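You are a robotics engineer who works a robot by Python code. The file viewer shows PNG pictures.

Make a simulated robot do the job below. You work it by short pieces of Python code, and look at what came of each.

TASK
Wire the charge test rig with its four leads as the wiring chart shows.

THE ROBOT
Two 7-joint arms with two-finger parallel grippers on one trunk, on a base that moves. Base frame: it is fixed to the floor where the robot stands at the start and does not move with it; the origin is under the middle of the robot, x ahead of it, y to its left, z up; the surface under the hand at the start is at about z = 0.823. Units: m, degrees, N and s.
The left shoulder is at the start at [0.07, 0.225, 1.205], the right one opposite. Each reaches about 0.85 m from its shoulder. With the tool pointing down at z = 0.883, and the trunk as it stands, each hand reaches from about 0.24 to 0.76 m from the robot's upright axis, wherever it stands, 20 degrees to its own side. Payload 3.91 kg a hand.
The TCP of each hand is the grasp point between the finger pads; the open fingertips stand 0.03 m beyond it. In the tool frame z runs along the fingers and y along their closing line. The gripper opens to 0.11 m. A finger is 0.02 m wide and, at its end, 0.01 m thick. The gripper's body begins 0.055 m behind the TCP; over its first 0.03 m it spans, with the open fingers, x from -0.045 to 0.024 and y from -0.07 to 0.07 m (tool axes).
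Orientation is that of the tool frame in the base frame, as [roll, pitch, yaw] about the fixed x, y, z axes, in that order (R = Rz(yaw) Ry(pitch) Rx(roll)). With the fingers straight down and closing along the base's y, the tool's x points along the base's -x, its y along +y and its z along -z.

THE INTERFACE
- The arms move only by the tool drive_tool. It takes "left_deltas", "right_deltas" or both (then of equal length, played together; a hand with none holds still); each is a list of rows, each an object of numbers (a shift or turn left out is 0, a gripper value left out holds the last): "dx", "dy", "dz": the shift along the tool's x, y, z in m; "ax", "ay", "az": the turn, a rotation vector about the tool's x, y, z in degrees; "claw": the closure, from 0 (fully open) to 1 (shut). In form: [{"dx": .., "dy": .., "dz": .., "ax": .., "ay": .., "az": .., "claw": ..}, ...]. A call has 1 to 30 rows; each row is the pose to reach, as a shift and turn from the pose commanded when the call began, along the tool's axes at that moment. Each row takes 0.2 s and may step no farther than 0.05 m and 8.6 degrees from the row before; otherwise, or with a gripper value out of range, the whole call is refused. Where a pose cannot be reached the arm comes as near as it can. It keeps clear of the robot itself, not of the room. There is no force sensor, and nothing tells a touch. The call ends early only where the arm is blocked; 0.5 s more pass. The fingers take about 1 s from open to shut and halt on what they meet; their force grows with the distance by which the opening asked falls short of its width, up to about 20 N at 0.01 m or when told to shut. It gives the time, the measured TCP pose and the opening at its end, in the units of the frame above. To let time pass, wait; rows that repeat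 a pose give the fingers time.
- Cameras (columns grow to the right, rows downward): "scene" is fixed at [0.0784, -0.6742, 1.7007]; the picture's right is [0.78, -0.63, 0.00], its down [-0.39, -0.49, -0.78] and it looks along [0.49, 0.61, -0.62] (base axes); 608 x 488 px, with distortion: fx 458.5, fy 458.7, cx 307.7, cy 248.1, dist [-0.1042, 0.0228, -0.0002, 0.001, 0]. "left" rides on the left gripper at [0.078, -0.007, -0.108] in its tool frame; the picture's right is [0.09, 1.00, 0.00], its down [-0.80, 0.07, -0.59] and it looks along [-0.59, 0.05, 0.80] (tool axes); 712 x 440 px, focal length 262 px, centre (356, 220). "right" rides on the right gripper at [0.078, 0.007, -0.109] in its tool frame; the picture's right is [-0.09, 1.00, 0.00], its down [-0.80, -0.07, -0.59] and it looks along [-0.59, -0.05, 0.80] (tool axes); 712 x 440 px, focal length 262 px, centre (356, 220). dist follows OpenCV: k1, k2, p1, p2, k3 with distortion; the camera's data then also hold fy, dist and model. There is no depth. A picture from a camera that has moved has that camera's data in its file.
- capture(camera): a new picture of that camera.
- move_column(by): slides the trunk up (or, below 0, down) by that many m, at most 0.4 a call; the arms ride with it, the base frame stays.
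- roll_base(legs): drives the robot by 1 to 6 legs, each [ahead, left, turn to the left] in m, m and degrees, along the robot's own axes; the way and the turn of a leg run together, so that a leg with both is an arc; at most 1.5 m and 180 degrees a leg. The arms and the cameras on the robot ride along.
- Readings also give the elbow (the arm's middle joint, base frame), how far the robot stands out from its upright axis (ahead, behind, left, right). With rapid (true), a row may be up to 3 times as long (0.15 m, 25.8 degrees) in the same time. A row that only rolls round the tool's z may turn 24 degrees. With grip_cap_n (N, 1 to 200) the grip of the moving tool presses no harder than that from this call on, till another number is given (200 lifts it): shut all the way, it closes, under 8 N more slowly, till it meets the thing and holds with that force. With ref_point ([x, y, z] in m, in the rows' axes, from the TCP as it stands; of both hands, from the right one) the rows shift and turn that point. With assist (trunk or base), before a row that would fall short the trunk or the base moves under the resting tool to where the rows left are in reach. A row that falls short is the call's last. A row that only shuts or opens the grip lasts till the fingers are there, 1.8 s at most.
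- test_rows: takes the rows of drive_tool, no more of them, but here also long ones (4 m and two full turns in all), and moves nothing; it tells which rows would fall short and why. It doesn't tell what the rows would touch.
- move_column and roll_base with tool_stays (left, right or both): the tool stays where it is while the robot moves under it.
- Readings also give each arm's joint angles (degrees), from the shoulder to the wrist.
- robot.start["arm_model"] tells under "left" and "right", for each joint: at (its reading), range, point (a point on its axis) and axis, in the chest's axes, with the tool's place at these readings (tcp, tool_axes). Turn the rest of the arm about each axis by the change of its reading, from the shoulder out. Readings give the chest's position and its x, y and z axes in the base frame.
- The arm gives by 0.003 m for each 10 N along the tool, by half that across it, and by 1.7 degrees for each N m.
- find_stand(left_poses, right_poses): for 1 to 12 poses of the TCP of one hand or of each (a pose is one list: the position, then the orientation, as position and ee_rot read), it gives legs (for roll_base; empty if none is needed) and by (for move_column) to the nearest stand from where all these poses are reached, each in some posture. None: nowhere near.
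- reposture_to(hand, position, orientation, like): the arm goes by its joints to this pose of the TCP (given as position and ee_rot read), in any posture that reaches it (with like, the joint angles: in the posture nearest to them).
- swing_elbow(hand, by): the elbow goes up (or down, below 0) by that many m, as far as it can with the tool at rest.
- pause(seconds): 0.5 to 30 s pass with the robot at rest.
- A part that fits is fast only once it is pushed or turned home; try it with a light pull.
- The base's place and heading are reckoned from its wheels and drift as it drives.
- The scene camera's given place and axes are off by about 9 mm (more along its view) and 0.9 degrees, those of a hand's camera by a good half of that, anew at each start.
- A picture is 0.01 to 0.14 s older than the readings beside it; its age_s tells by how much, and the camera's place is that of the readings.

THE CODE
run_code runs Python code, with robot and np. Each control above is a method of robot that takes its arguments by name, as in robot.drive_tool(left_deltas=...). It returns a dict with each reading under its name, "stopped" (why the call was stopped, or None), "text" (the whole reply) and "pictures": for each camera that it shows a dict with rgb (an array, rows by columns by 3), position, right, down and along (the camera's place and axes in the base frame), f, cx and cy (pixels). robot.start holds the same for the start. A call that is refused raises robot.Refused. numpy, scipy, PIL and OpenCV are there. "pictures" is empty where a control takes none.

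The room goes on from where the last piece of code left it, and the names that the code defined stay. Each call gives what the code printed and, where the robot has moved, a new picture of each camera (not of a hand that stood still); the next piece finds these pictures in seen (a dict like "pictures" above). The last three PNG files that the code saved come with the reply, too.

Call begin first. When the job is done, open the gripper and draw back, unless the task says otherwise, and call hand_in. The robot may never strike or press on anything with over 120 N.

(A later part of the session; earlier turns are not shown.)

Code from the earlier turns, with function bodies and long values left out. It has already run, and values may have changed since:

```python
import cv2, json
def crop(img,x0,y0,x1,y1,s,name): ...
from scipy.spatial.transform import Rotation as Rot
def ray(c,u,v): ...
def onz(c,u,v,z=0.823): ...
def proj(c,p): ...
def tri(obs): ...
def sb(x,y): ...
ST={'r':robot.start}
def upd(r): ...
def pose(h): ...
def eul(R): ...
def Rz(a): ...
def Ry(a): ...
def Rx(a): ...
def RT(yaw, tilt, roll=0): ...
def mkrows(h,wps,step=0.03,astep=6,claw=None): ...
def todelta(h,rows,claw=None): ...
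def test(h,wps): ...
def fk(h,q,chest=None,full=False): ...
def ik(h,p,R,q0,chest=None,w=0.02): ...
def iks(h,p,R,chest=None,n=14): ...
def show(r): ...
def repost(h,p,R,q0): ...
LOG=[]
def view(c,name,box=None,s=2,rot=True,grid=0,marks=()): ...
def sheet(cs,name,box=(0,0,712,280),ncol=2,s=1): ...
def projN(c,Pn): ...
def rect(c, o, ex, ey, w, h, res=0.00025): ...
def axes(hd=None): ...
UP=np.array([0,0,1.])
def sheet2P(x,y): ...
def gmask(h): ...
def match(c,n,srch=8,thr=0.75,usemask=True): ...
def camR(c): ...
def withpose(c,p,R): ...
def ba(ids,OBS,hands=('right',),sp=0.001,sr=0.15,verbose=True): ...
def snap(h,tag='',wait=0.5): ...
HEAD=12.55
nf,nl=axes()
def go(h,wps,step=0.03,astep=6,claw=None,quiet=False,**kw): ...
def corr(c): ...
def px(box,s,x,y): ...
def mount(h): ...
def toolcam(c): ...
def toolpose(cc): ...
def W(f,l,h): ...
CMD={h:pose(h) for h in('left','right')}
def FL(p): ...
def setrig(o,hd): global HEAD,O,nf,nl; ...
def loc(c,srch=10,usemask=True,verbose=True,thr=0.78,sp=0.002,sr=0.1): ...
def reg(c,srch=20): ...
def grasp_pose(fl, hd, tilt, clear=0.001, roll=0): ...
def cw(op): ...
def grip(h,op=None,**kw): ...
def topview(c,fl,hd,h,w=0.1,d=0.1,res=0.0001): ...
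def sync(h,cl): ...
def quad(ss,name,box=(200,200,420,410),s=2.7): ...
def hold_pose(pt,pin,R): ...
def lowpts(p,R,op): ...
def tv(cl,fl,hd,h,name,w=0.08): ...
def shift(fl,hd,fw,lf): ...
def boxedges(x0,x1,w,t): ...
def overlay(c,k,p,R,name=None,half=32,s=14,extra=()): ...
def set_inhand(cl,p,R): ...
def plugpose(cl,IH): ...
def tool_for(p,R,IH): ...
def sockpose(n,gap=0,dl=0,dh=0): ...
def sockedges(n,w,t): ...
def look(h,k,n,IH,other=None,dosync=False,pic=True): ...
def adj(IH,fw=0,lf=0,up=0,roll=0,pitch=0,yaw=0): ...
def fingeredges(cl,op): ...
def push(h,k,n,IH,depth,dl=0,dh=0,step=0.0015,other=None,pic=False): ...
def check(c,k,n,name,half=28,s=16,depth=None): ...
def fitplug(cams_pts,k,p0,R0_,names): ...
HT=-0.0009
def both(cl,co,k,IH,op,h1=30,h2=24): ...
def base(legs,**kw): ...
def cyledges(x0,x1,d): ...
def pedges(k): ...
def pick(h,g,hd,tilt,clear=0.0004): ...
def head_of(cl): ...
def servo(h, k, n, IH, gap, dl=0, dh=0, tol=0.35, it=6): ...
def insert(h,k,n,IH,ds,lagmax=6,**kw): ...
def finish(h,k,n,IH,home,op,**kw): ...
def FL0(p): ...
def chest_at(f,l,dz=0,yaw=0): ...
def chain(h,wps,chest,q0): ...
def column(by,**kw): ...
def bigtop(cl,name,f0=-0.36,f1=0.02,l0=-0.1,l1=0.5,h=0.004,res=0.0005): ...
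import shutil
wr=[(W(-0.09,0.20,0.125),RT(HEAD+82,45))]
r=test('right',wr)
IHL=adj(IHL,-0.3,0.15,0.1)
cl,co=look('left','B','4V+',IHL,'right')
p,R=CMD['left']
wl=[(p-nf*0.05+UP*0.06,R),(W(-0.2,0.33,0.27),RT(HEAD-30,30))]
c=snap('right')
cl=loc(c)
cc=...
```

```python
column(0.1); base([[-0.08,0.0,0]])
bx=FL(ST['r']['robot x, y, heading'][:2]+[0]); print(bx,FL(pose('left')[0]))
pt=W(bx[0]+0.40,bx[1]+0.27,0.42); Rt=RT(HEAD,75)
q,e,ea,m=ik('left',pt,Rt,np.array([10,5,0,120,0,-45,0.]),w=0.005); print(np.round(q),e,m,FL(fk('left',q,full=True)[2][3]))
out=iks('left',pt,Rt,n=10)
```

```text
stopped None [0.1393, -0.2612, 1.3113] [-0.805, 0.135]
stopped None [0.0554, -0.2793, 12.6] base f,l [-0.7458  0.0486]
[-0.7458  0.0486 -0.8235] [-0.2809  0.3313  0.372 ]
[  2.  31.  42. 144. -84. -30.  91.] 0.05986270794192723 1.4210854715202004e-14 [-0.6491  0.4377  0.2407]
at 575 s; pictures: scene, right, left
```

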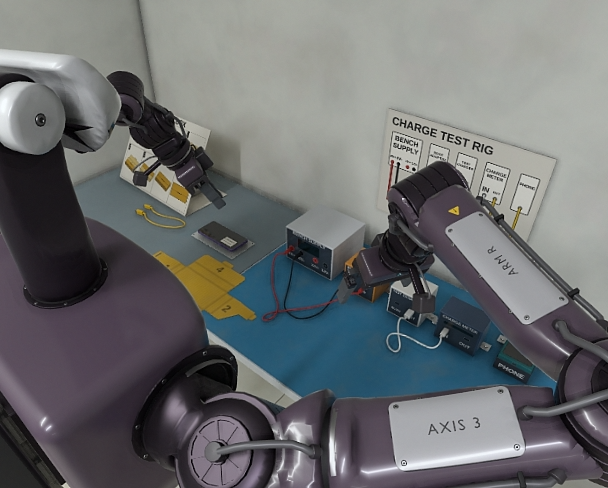

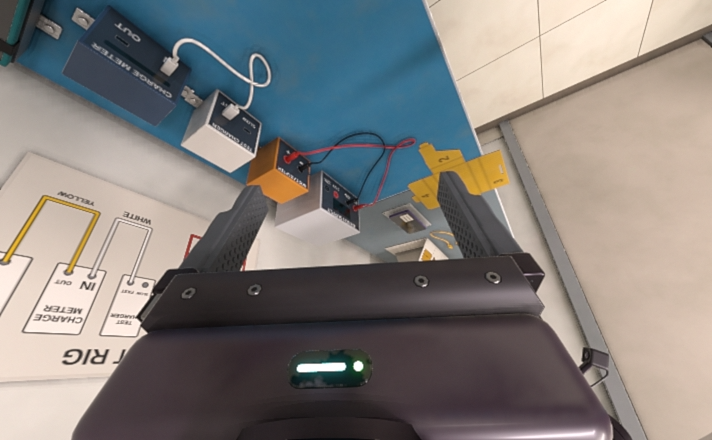

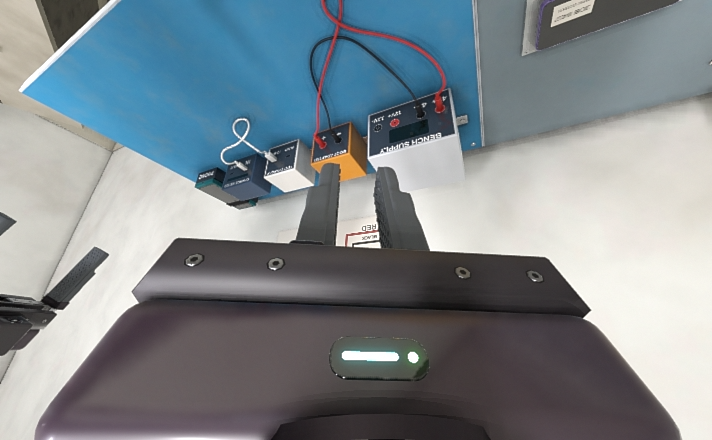

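```python
for q in([-10,8,0,130,0,-60,0],[0,8,0,135,0,-80,0],[-20,8,0,135,0,-60,0],[0,10,0,135,-20,-85,20]):
    p,R,pts=fk('left',np.array(q,float),full=True)
    print(q,'tcp',FL(p)-[bx[0],bx[1],0],'z axis',np.round(Rz(-HEAD)@R[:,2],2),'x axis',np.round(Rz(-HEAD)@R[:,0],2),'elbow',FL(pts[3])-[bx[0],bx[1],0],'wrist',FL(pts[5])-[bx[0],bx[1],0])
```

```text
[-10, 8, 0, 130, 0, -60, 0] tcp [0.5249 0.2389 0.2597] z axis [ 0.87  0.04 -0.49] x axis [-0.5   0.13 -0.86] elbow [0.0392 0.2631 0.1925] wrist [0.36   0.2309 0.3538]
[0, 8, 0, 135, 0, -80, 0] tcp [0.5149 0.2416 0.3225] z axis [ 0.82  0.08 -0.57] x axis [-0.57  0.12 -0.81] elbow [0.0911 0.2628 0.1916] wrist [0.359  0.2274 0.4302]
[-20, 8, 0, 135, 0, -60, 0] tcp [0.4776 0.2336 0.2267] z axis [ 0.82  0.03 -0.57] x axis [-0.57  0.14 -0.81] elbow [-0.0118  0.2634  0.2024] wrist [0.3216 0.2277 0.3349]
[0, 10, 0, 135, -20, -85, 20] tcp [0.5008 0.2197 0.3012] z axis [ 0.76  0.08 -0.64] x axis [-0.64  0.14 -0.75] elbow [0.0912 0.2731 0.1932] wrist [0.3557 0.2048 0.4229]
at 575 s; pictures: none, as the robot has not moved
```

```python
gY=(-0.1485,0.918); hdY=99
pg,Rg=grasp_pose(gY,hdY,10,clear=HT+0.003)
print(chain('right',[(pg+UP*0.12,Rg),(pg,Rg)],chest_at(-0.70,0.66,0.1,40),ST['r']['right_joint angles']))
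print(chain('right',[(W(-0.17,0.9,0.3),RT(HEAD+80,15)),(W(-0.17,0.9,0.47),RT(HEAD+60,20))],chest_at(-0.70,0.66,0.22,40),ST['r']['right_joint angles']))
base([[0.0,0.45,0],[0,0,40]])
d=np.array([0.045,0.16]); a=np.radians(40); leg=[d[0]*np.cos(a)+d[1]*np.sin(a),-d[0]*np.sin(a)+d[1]*np.cos(a),0]
base([leg])
print(FL(pose('left')[0]),FL(pose('right')[0]),FL(ST['r']['left_elbow']))
r=test('right',[(pg+UP*0.2,Rg),(pg+UP*0.06,Rg),(pg,Rg)])
```

```text
[([95, 30, -111, 75, -63, 11, 78], 0, 21), ([74, 26, -99, 60, -60, 0, 65], 0, 24)]
[([96, 39, -107, 91, -62, 1, 102], 0, 22), ([124, 38, -114, 99, -68, 13, 132], 0, 16)]
stopped None [-0.0448, 0.1582, 53.1] base f,l [-0.7454  0.4974]
stopped None [-0.0352, 0.3205, 53.0] base f,l [-0.6997  0.6534]
[-0.5311  1.1771  0.3691] [-0.2658  0.8614  0.3593] [-0.9428  1.1299  0.5277]
every row is in reach
at 582 s; pictures: scene, right, left
```

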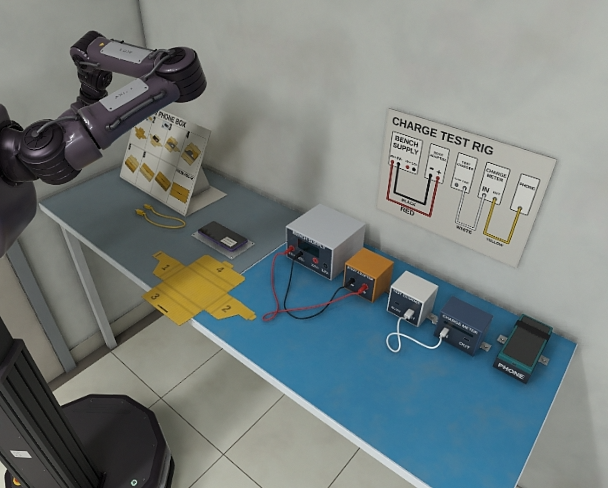

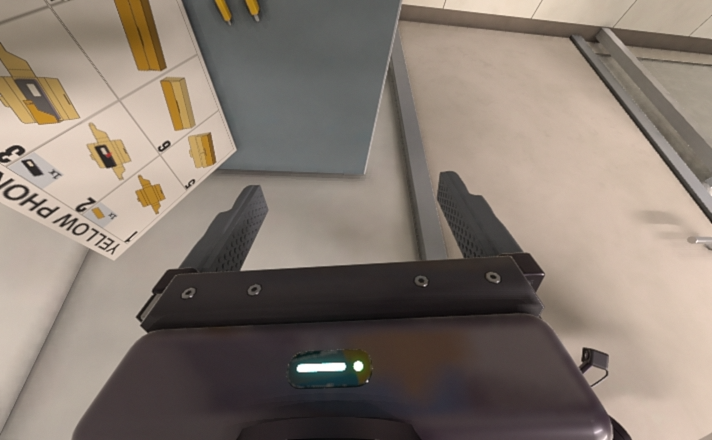

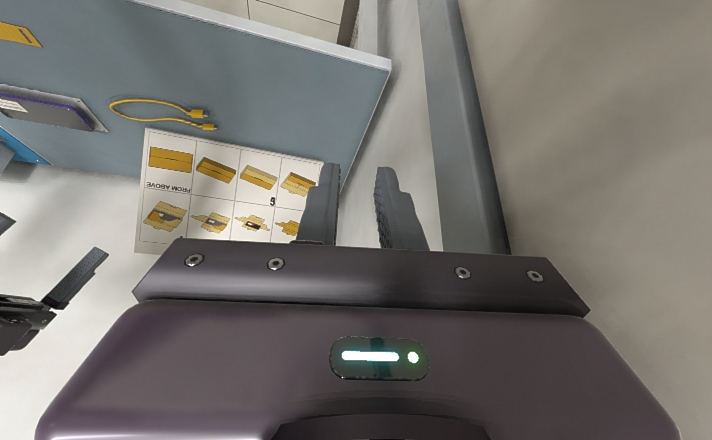

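```python
go('right',[(pg+UP*0.2-nf*0.03,Rg),(pg+UP*0.055-nf*0.005,Rg)],step=0.02,claw=cw(0.028))
c=snap('right'); cl=corr(c); sync('right',cl); tv(cl,gY,hdY,HT+0.016,'a.png',w=0.1)
```

```text
right at [0.4399 0.6956 0.912 ] [-179.9   10.3  -68. ] err mm [ 0.2 -0.4  0.1] 0.32 open 0.0275 q [90.8, 26.6, -120.6, 72.1, -50.8, 11.1, 80.6]
sync: cam-tool minus cmd (f,l,h) [ 0.83 -0.8  -0.7 ] rot [ 0.13 -0.17  0.04] | minus reading [ 0.8 -0.1 -1.2]
at 586 s; pictures: scene, right, a.png
```

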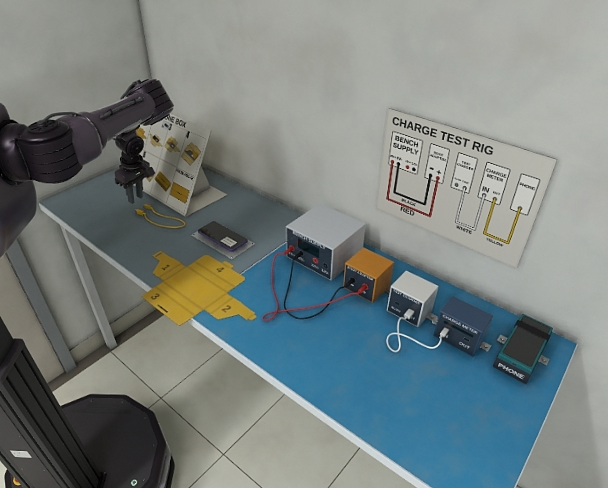

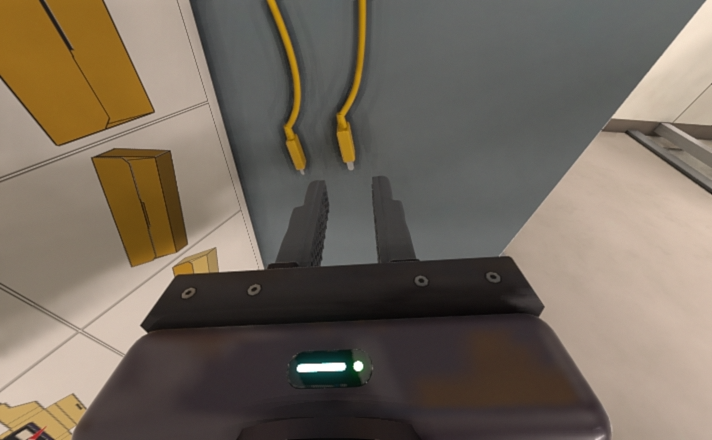

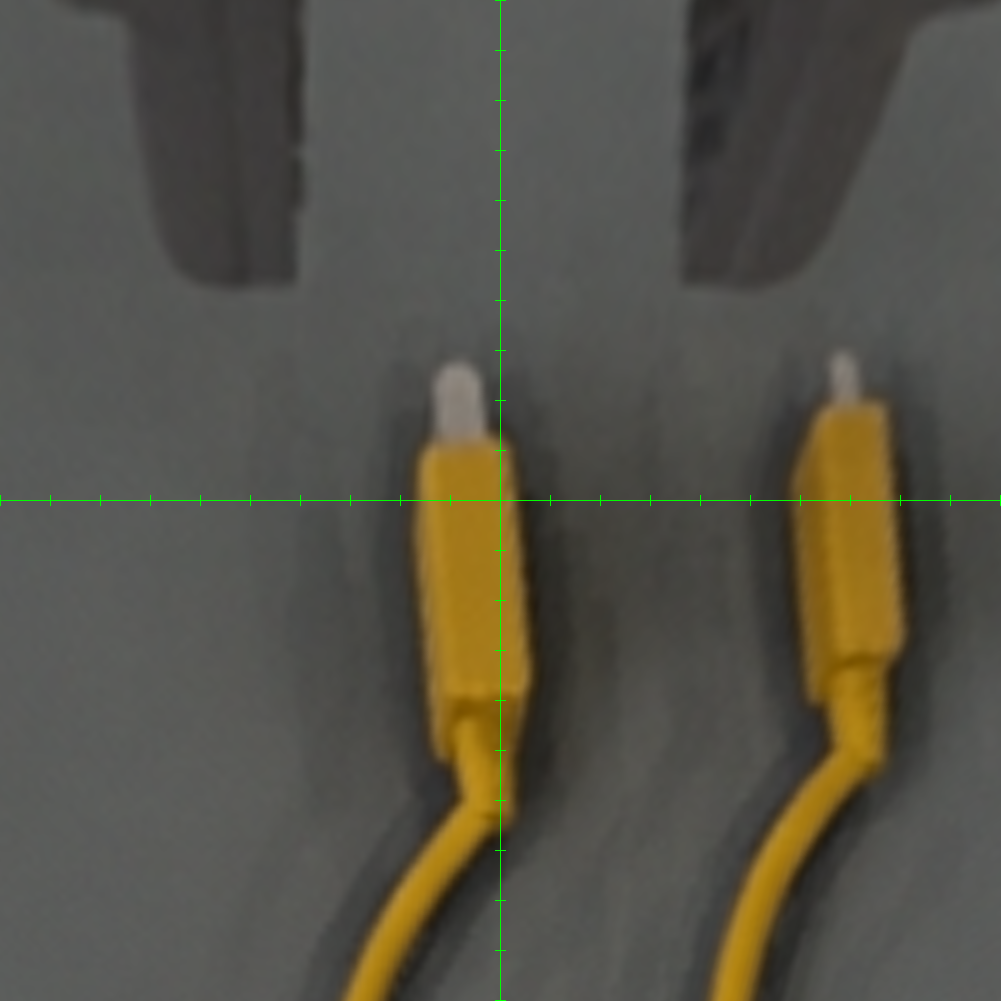

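```python
gY=shift(gY,hdY,-0.007,0.0024); hdY=104
pg,Rg=grasp_pose(gY,hdY,10,clear=HT+0.0035)
go('right',[(pg+UP*0.025,Rg),(pg,Rg)],step=0.008); grip('right')
c=snap('right'); view(c,'b.png',(280,130,420,250),6)
pinY=Rg.T@(W(*gY,HT+0.008)-pg); print(pinY)
go('right',[(pg+UP*0.05-nf*0.01,Rg)],step=0.008)
column(0.1)
wr=[(W(-0.175,0.925,0.26),RT(HEAD+100,12)),(W(-0.17,0.95,0.33),RT(HEAD+95,15))]
test('right',wr+[(W(-0.18,0.95,0.5),RT(HEAD+95,15))])
go('right',wr,step=0.008,astep=3)
c=snap('left'); view(c,'a.png',(50,60,330,280),4)
```

```text
right at [0.4454 0.6903 0.8591] [179.9   9.8 -63.3] err mm [-0.   0.4  1.7] 0.32 open 0.0275 q [84.8, 23.2, -123.9, 64.5, -45.2, 12.8, 74.4]
right opening 0.008 None
[-0.0005 -0.      0.0273]
right at [0.4342 0.688  0.9078] [179.8  10.3 -63.3] err mm [-1.5  0.4  0.4] 0.42 open 0.008 q [90.5, 27.3, -121.0, 73.4, -50.2, 11.4, 76.5]
stopped None [-0.0357, 0.3264, 1.4107] [-0.906, 0.034]
every row is in reach
right at [0.4143 0.7263 1.1528] [-179.9   14.7  -71.5] err mm [-0.2 -2.  -0.7] 0.61 open 0.008 q [104.4, 28.9, -113.6, 81.0, -60.3, 15.3, 90.0]
at 600 s; pictures: scene, right, left, b.png, a.png
```

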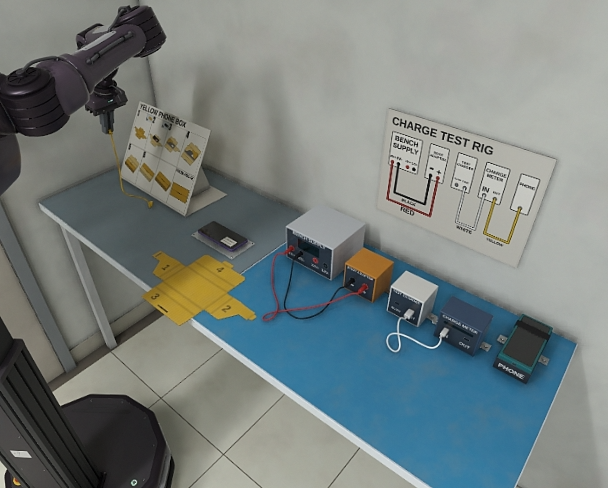

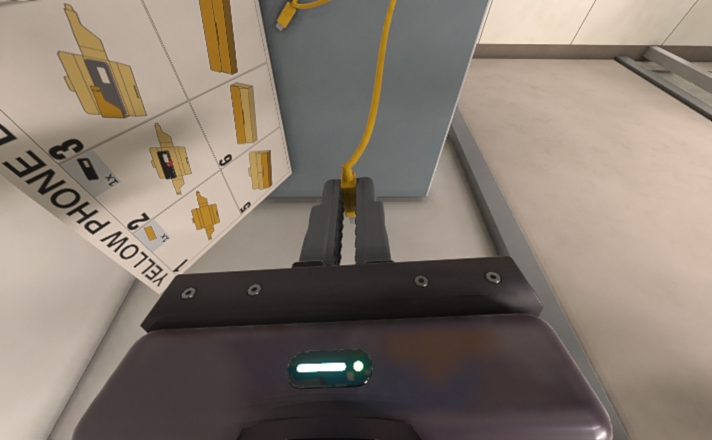

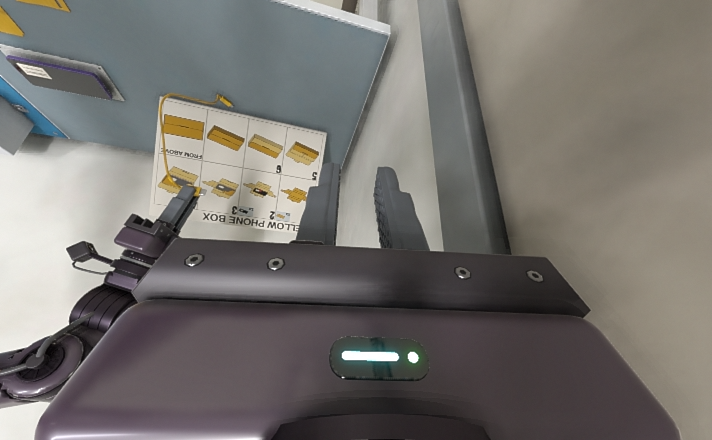

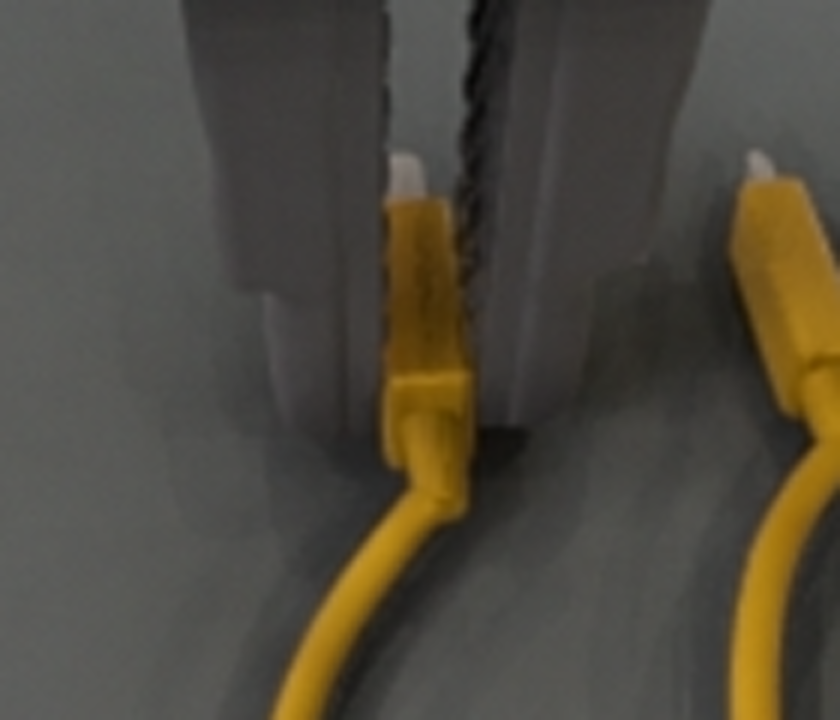

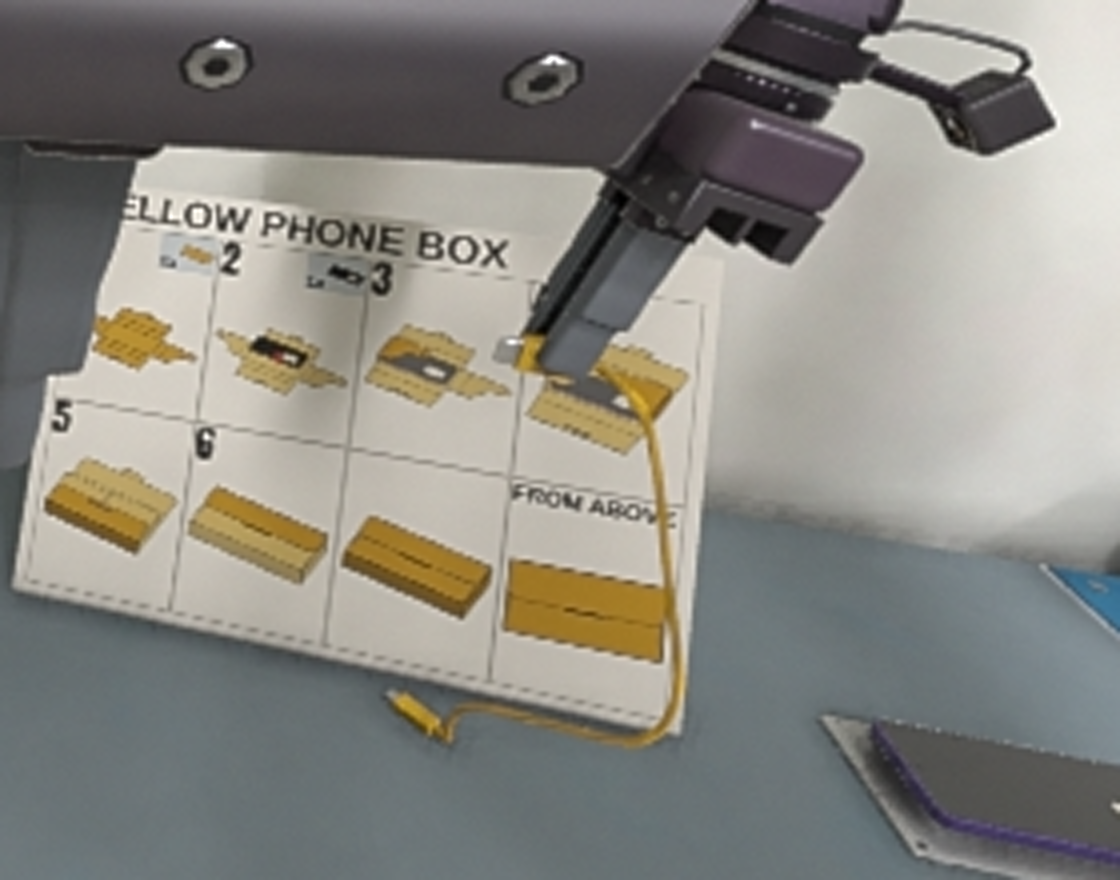

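```python
import inspect
c=snap('right'); view(c,'a.png')
s=robot.capture(camera='scene')
from PIL import Image
Image.fromarray(s['pictures']['scene']['rgb']).save('b.png')
print(s['text'])
```

```text
taken
at 600 s; pictures: scene, a.png, b.png
```

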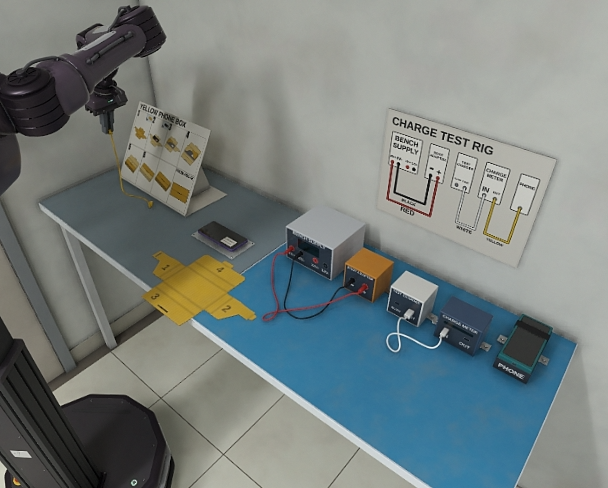

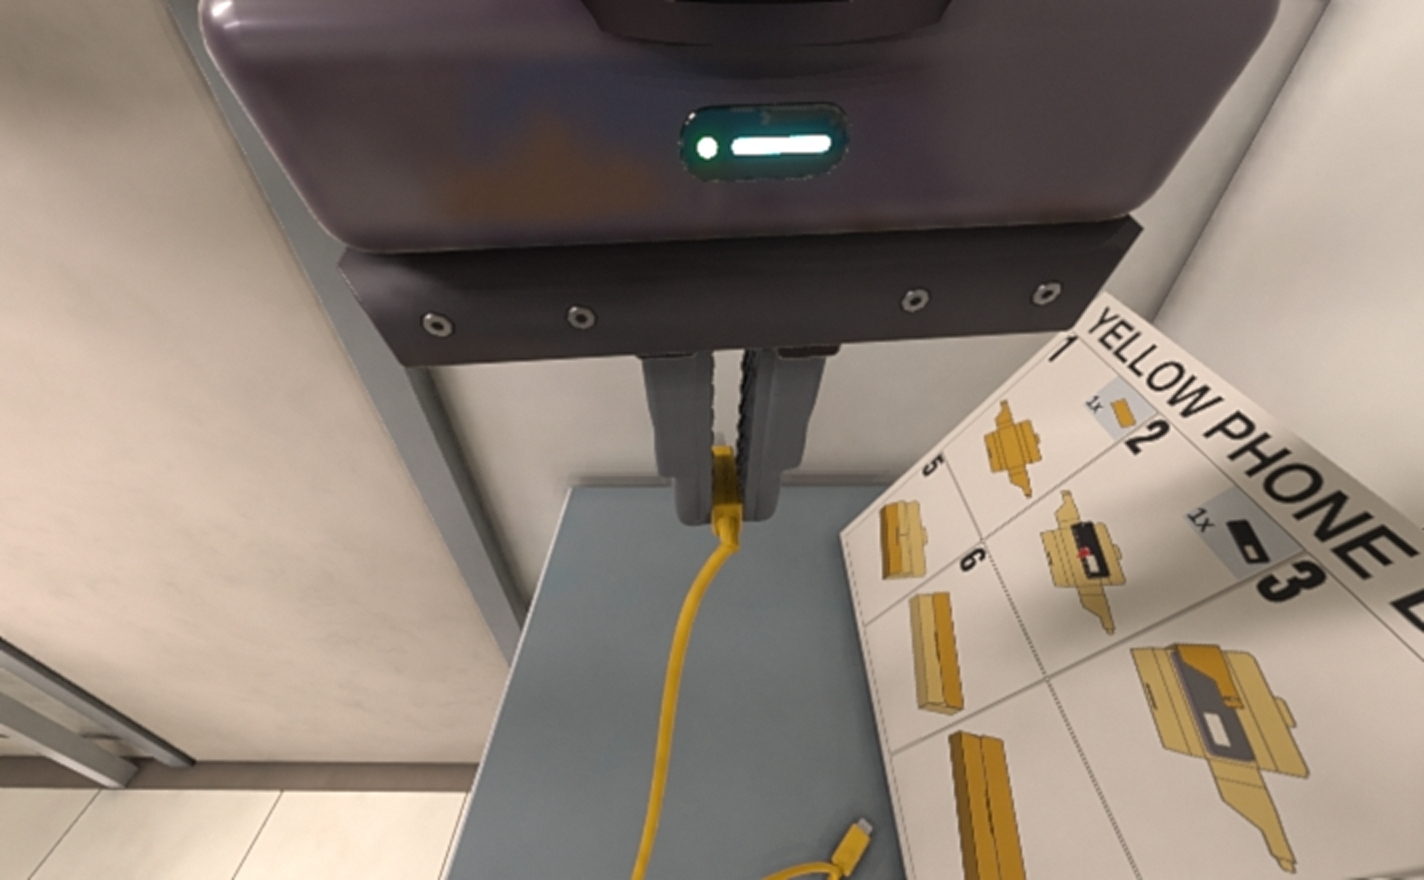

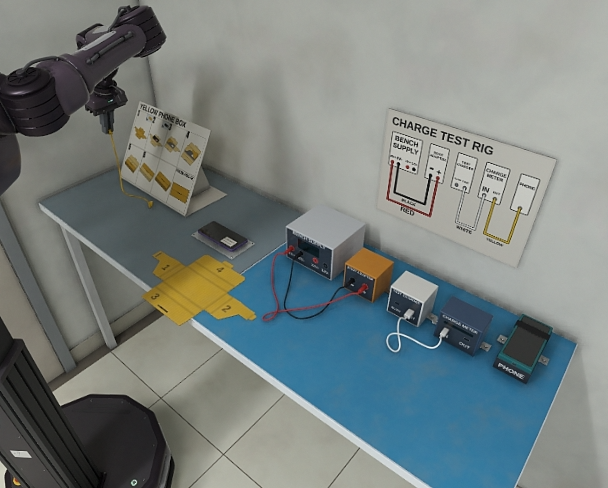

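```python
go('right',[(W(-0.17,0.965,0.36),RT(HEAD+95,15))],step=0.003)
c=snap('right'); view(c,'a.png')
s=snap('scene',wait=0); view(s,'b.png',box=(40,80,260,300),s=4,rot=False)
```

```text
(h, wps, step=0.03, astep=6, claw=None, quiet=False, **kw)
right at [0.4097 0.7425 1.1827] [-179.9   14.7  -71.5] err mm [-1.5 -0.4 -0.8] 0.61 open 0.008 q [106.6, 26.2, -112.0, 77.9, -63.5, 18.0, 89.8]
at 603 s; pictures: scene, right, a.png, b.png
```

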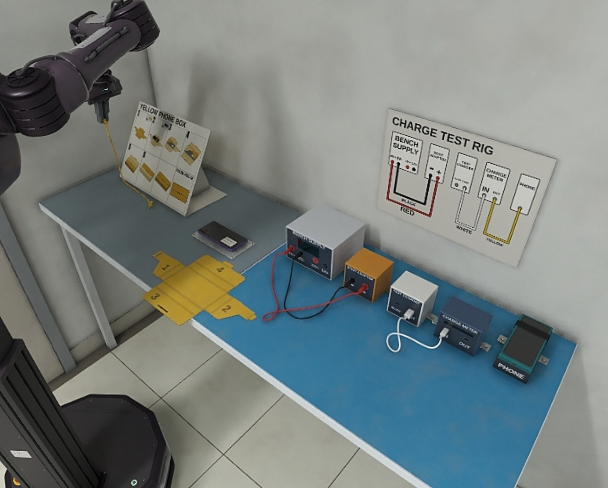

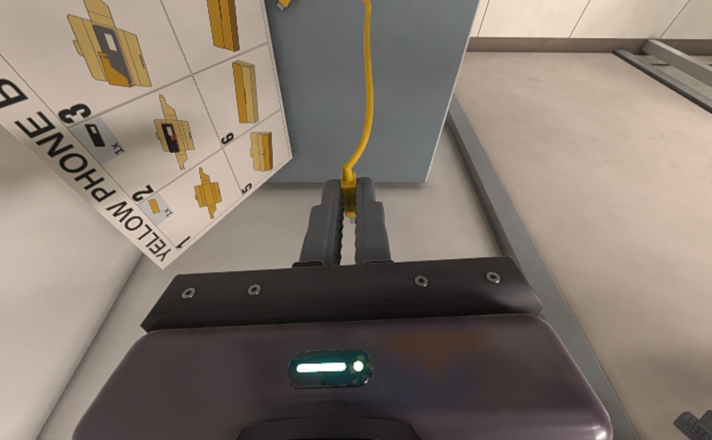

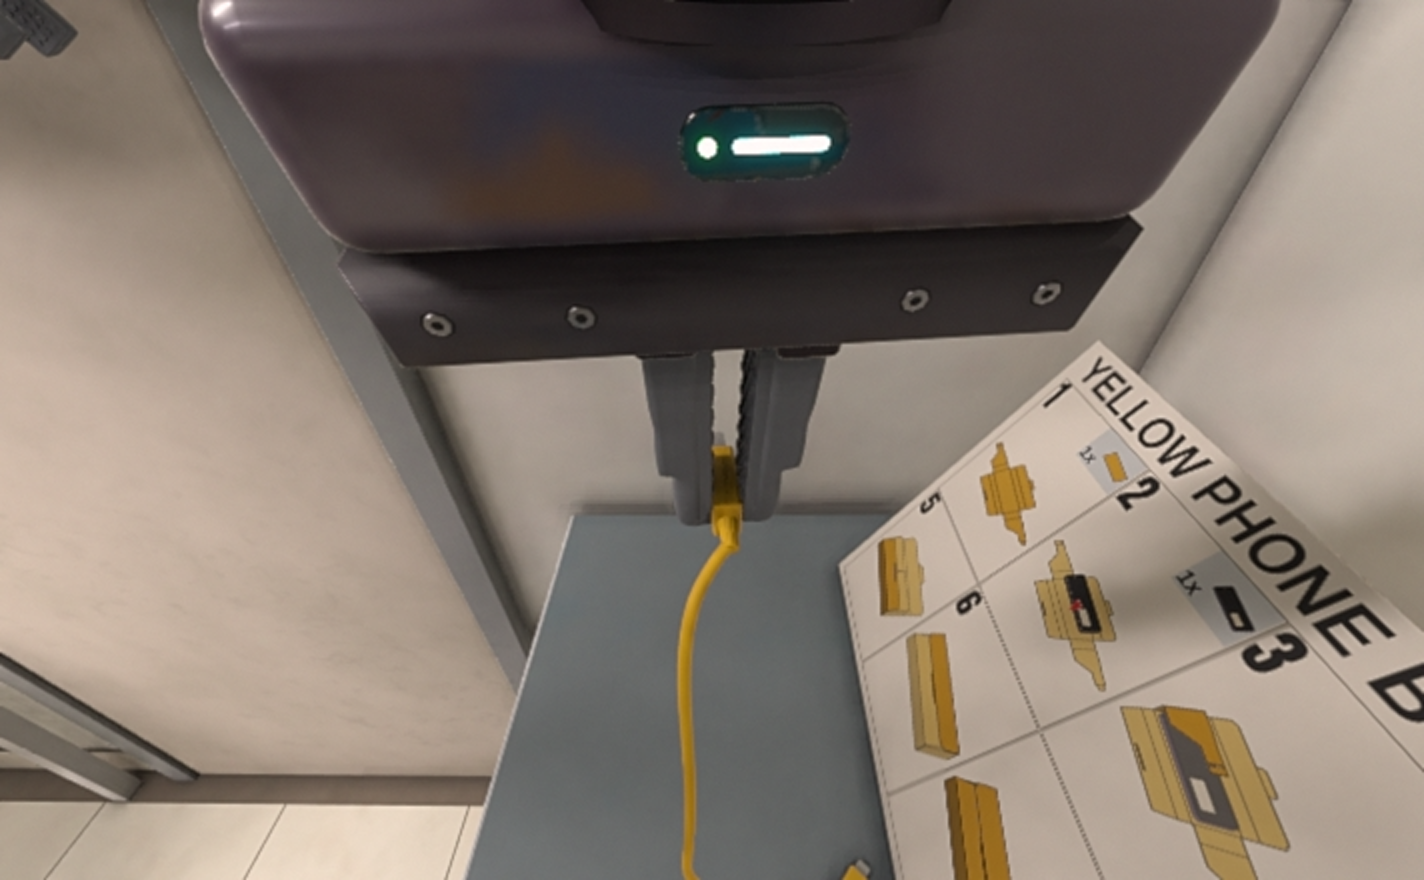

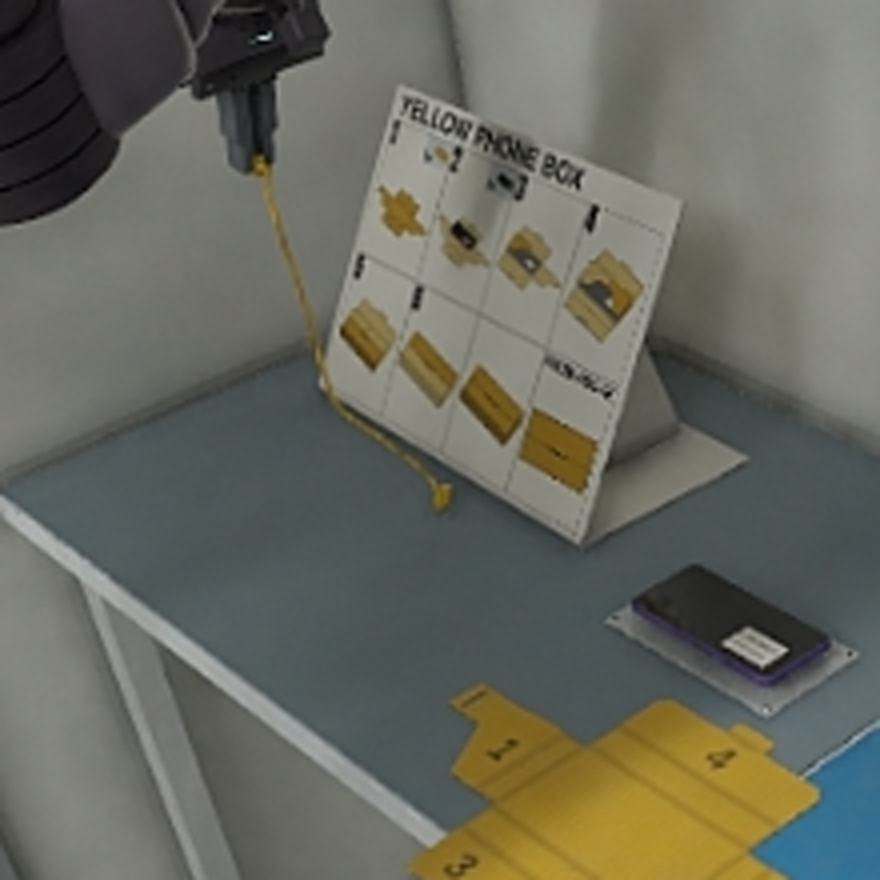

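```python
go('right',[(W(-0.165,0.97,0.385),RT(HEAD+95,15))],step=0.002)
s=snap('scene',wait=0.5); view(s,'a.png',box=(40,60,260,280),s=4,rot=False)
go('right',[(W(-0.165,0.97,0.405),RT(HEAD+95,15))],step=0.002)
s=snap('scene',wait=0.5); view(s,'b.png',box=(40,60,260,280),s=4,rot=False)
```

```text
right at [0.4137 0.7492 1.2081] [-179.9   14.6  -71.4] err mm [-1.2  0.3 -0.4] 0.75 open 0.008 q [109.6, 24.5, -112.7, 75.5, -64.9, 21.4, 89.4]
right at [0.4157 0.7481 1.2276] [-179.9   14.7  -71.5] err mm [ 0.8 -0.8 -0.9] 0.61 open 0.008 q [111.4, 24.5, -111.9, 75.1, -66.9, 22.8, 88.9]
at 610 s; pictures: scene, right, a.png, b.png
```

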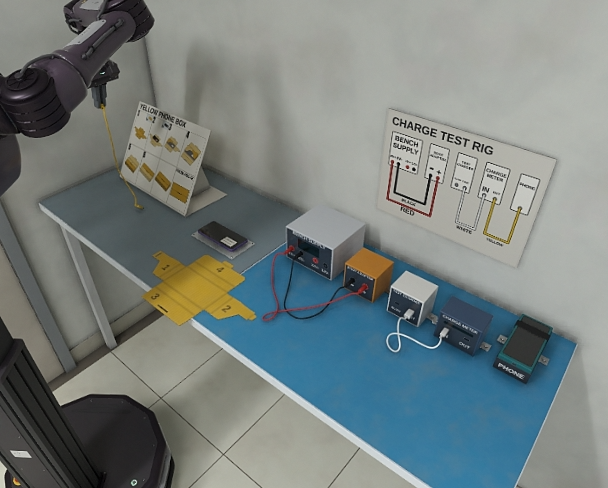

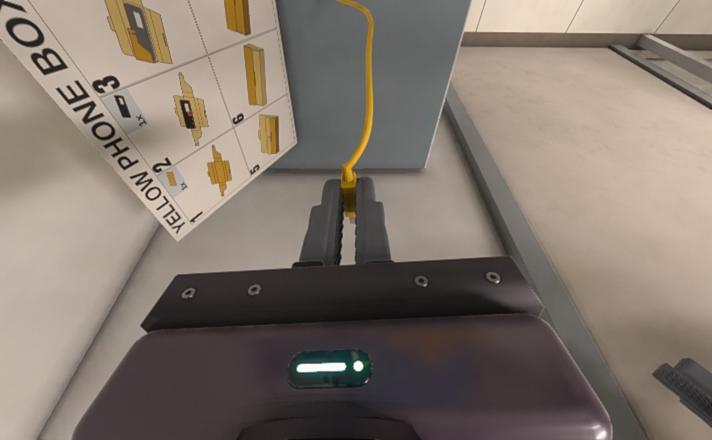

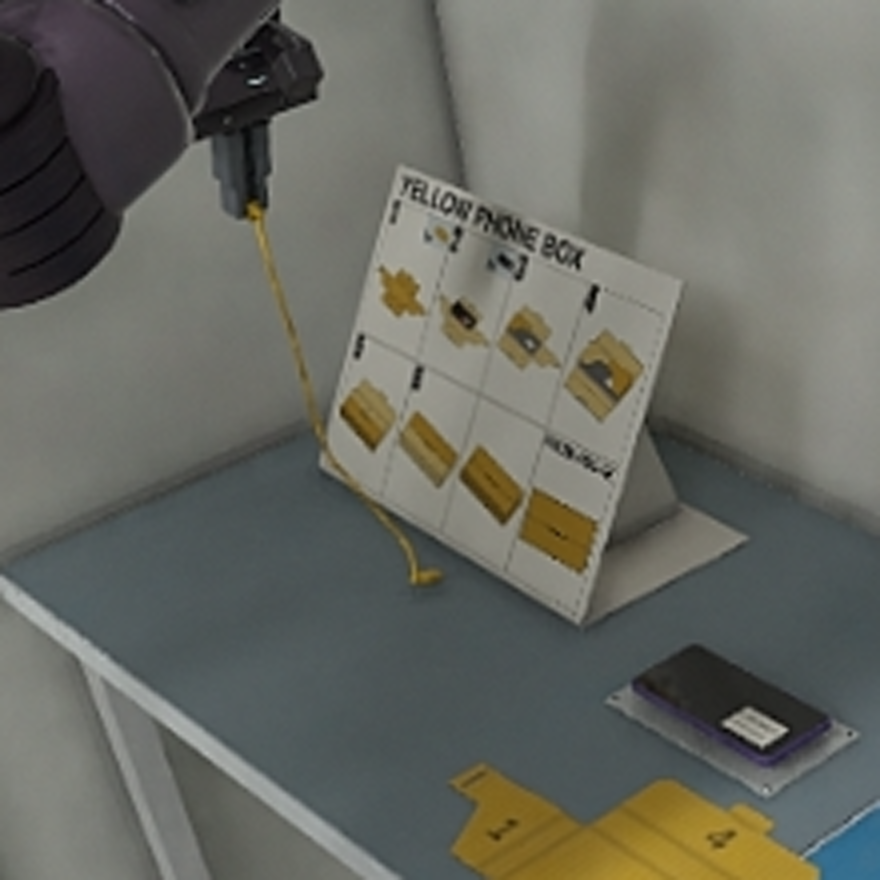

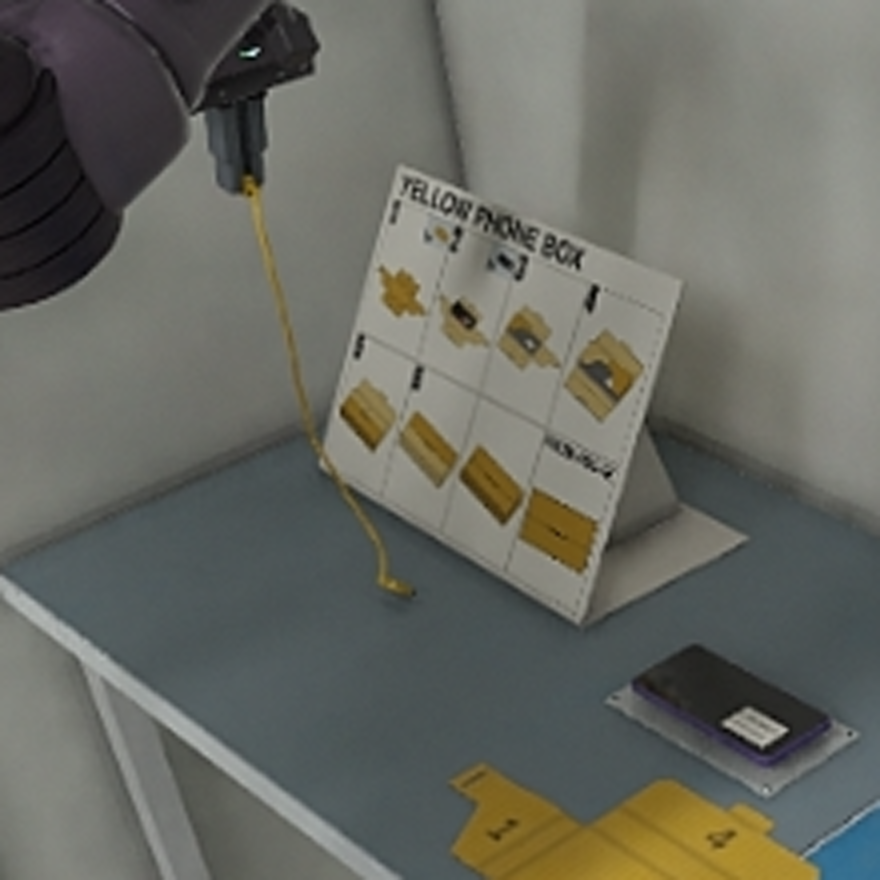

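```python
go('right',[(W(-0.17,0.965,0.435),RT(HEAD+95,15))],step=0.002)
s=snap('scene',wait=0.5); view(s,'a.png',box=(40,40,260,260),s=4,rot=False)
go('right',[(W(-0.18,0.955,0.50),RT(HEAD+95,15))],step=0.004)
ims=[]
for i in range(4):
    s=snap('scene',wait=0.5); ims.append(cv2.resize(s['rgb'][30:250,70:190],None,fx=3,fy=3,interpolation=cv2.INTER_CUBIC))
Image.fromarray(np.hstack(ims)).save('b.png')
print(ST['r']['text'])
```

```text
right at [0.4099 0.7433 1.2591] [-179.9   14.7  -71.5] err mm [-1.3  0.4  0.6] 0.61 open 0.008 q [114.3, 25.1, -110.3, 76.1, -70.2, 24.3, 89.0]
right at [0.4029 0.7297 1.3229] [-179.9   14.6  -72. ] err mm [-0.8 -1.2 -0.6] 0.41 open 0.008 q [123.1, 24.9, -112.2, 77.7, -73.2, 31.1, 90.6]
time_s: 620.9
left_position: [0.0114, 0.866, 1.2946]
left_ee_rot: [-179.9, 29.9, -156.7]
left_opening: 0.0206
left_joint angles: [134.6, 81.3, -113.8, 123.7, -73.7, 9.5, 106.2]
left_elbow: [-0.3777, 0.7295, 1.4523]
right_position: [0.4031, 0.7298, 1.3225]
right_ee_rot: [-179.9, 14.5, -72.0]
right_opening: 0.008
right_joint angles: [123.1, 24.9, -112.2, 77.6, -73.2, 31.1, 90.6]
right_elbow: [0.417, 0.3668, 1.5592]
trunk travel left (down, up): [-0.906, 0.034]
robot x, y, heading: [-0.0352, 0.3206, 53.0]
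stands out: [0.642, 0.265, 0.591, 0.412]
chest position: [-0.0339, 0.3264, 1.4117]
chest axes: [[0.6001, 0.7999, -0.004], [-0.7999, 0.6001, -0.0011], [0.0015, 0.0038, 1.0]]
at 621 s; pictures: scene, right, a.png, b.png
```

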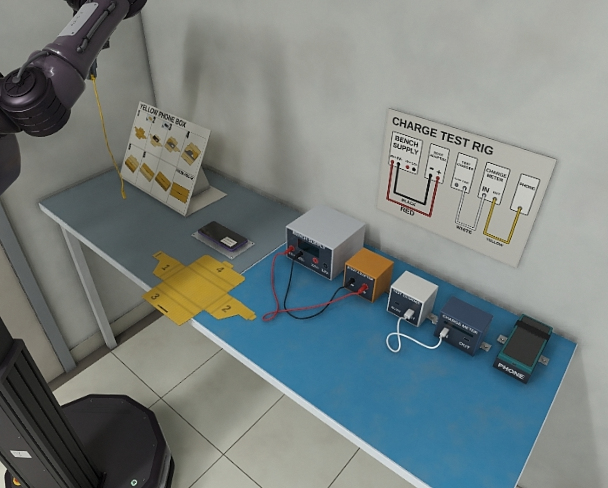

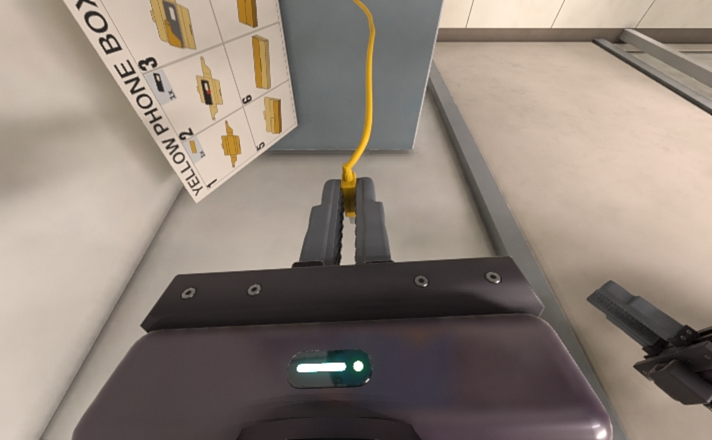

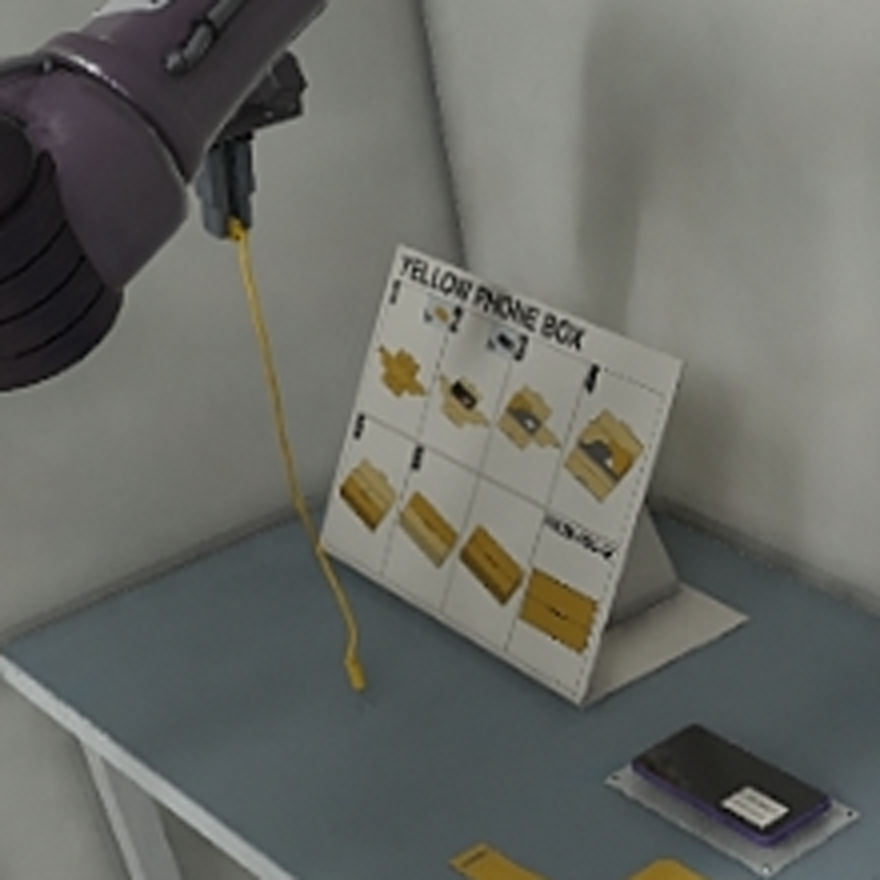

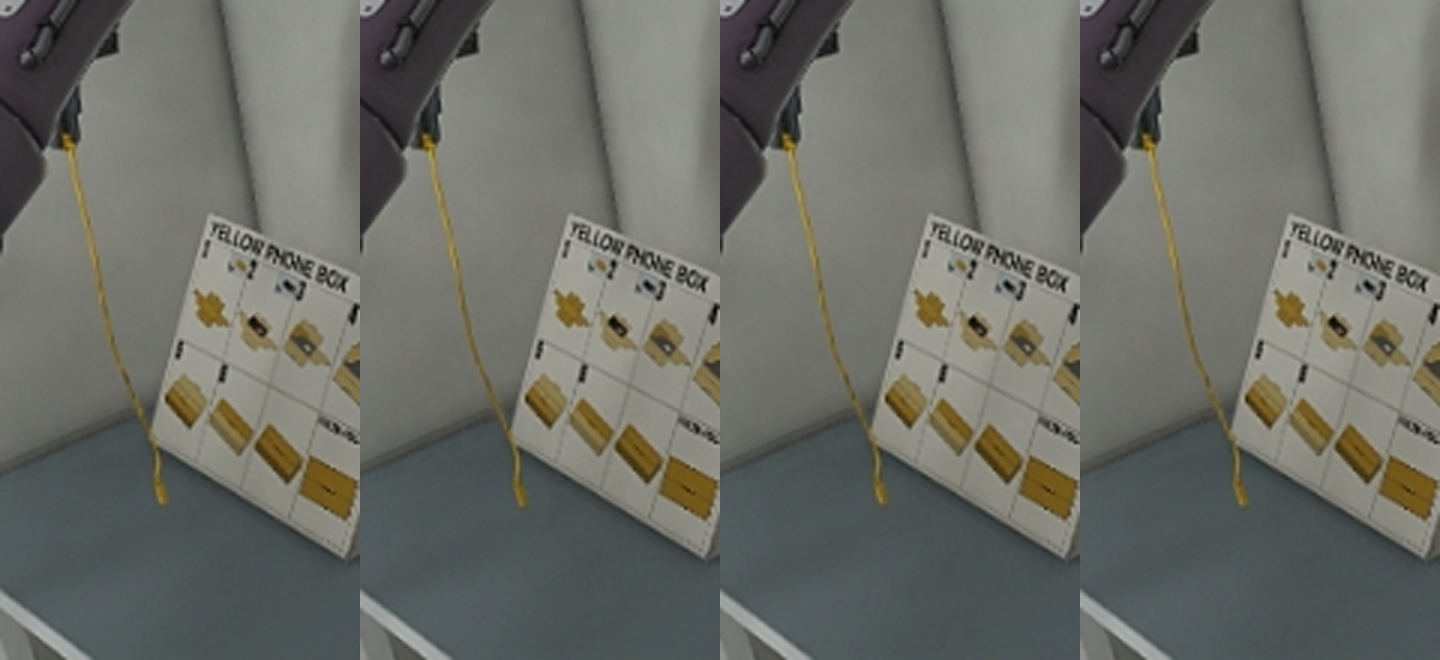

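```python
wps=[(W(-0.29,0.865,0.54),RT(HEAD+60,15))]
r=test('right',wps)
def smooth(h,p1,R1,n=30):
    p0,R0=CMD[h]; rv=Rot.from_matrix(R1@R0.T).as_rotvec(); out=[]
    for i in range(1,n+1):
        t=i/n; s=t**3*(10-15*t+6*t*t)
        out.append((p0+s*(p1-p0),Rot.from_rotvec(s*rv).as_matrix()@R0))
    return out
def gos(h,p1,R1,n=30):
    rows=smooth(h,p1,R1,n)
    r=upd(robot.drive_tool(**{h+'_deltas':todelta(h,rows)})); 
    p,R=pose(h); e=np.linalg.norm(p-p1)
    if r['stopped'] or 'out of reach' in r['text'] or e>0.008:
        CMD[h]=(p,R); print(r['text']); raise RuntimeError('short')
    CMD[h]=(p1,R1); print(h,'at',np.round(FL(p),4),r[h+'_opening'],r[h+'_joint angles'])
def film(box,n=4,name='b.png',s=3,wait=0.5):
    ims=[]
    for i in range(n):
        c=snap('scene',wait=wait); ims.append(cv2.resize(c['rgb'][box[1]:box[3],box[0]:box[2]],None,fx=s,fy=s,interpolation=cv2.INTER_CUBIC))
    Image.fromarray(np.hstack(ims)).save(name)
if 'every row' in r['text']:
    gos('right',*wps[0]); film((20,20,160,260))
```

```text
every row is in reach
right at [-0.2893  0.865   0.5386] 0.008 [142.8, 35.2, -111.3, 114.3, -73.4, 30.0, 149.4]
at 634 s; pictures: scene, right, b.png
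```

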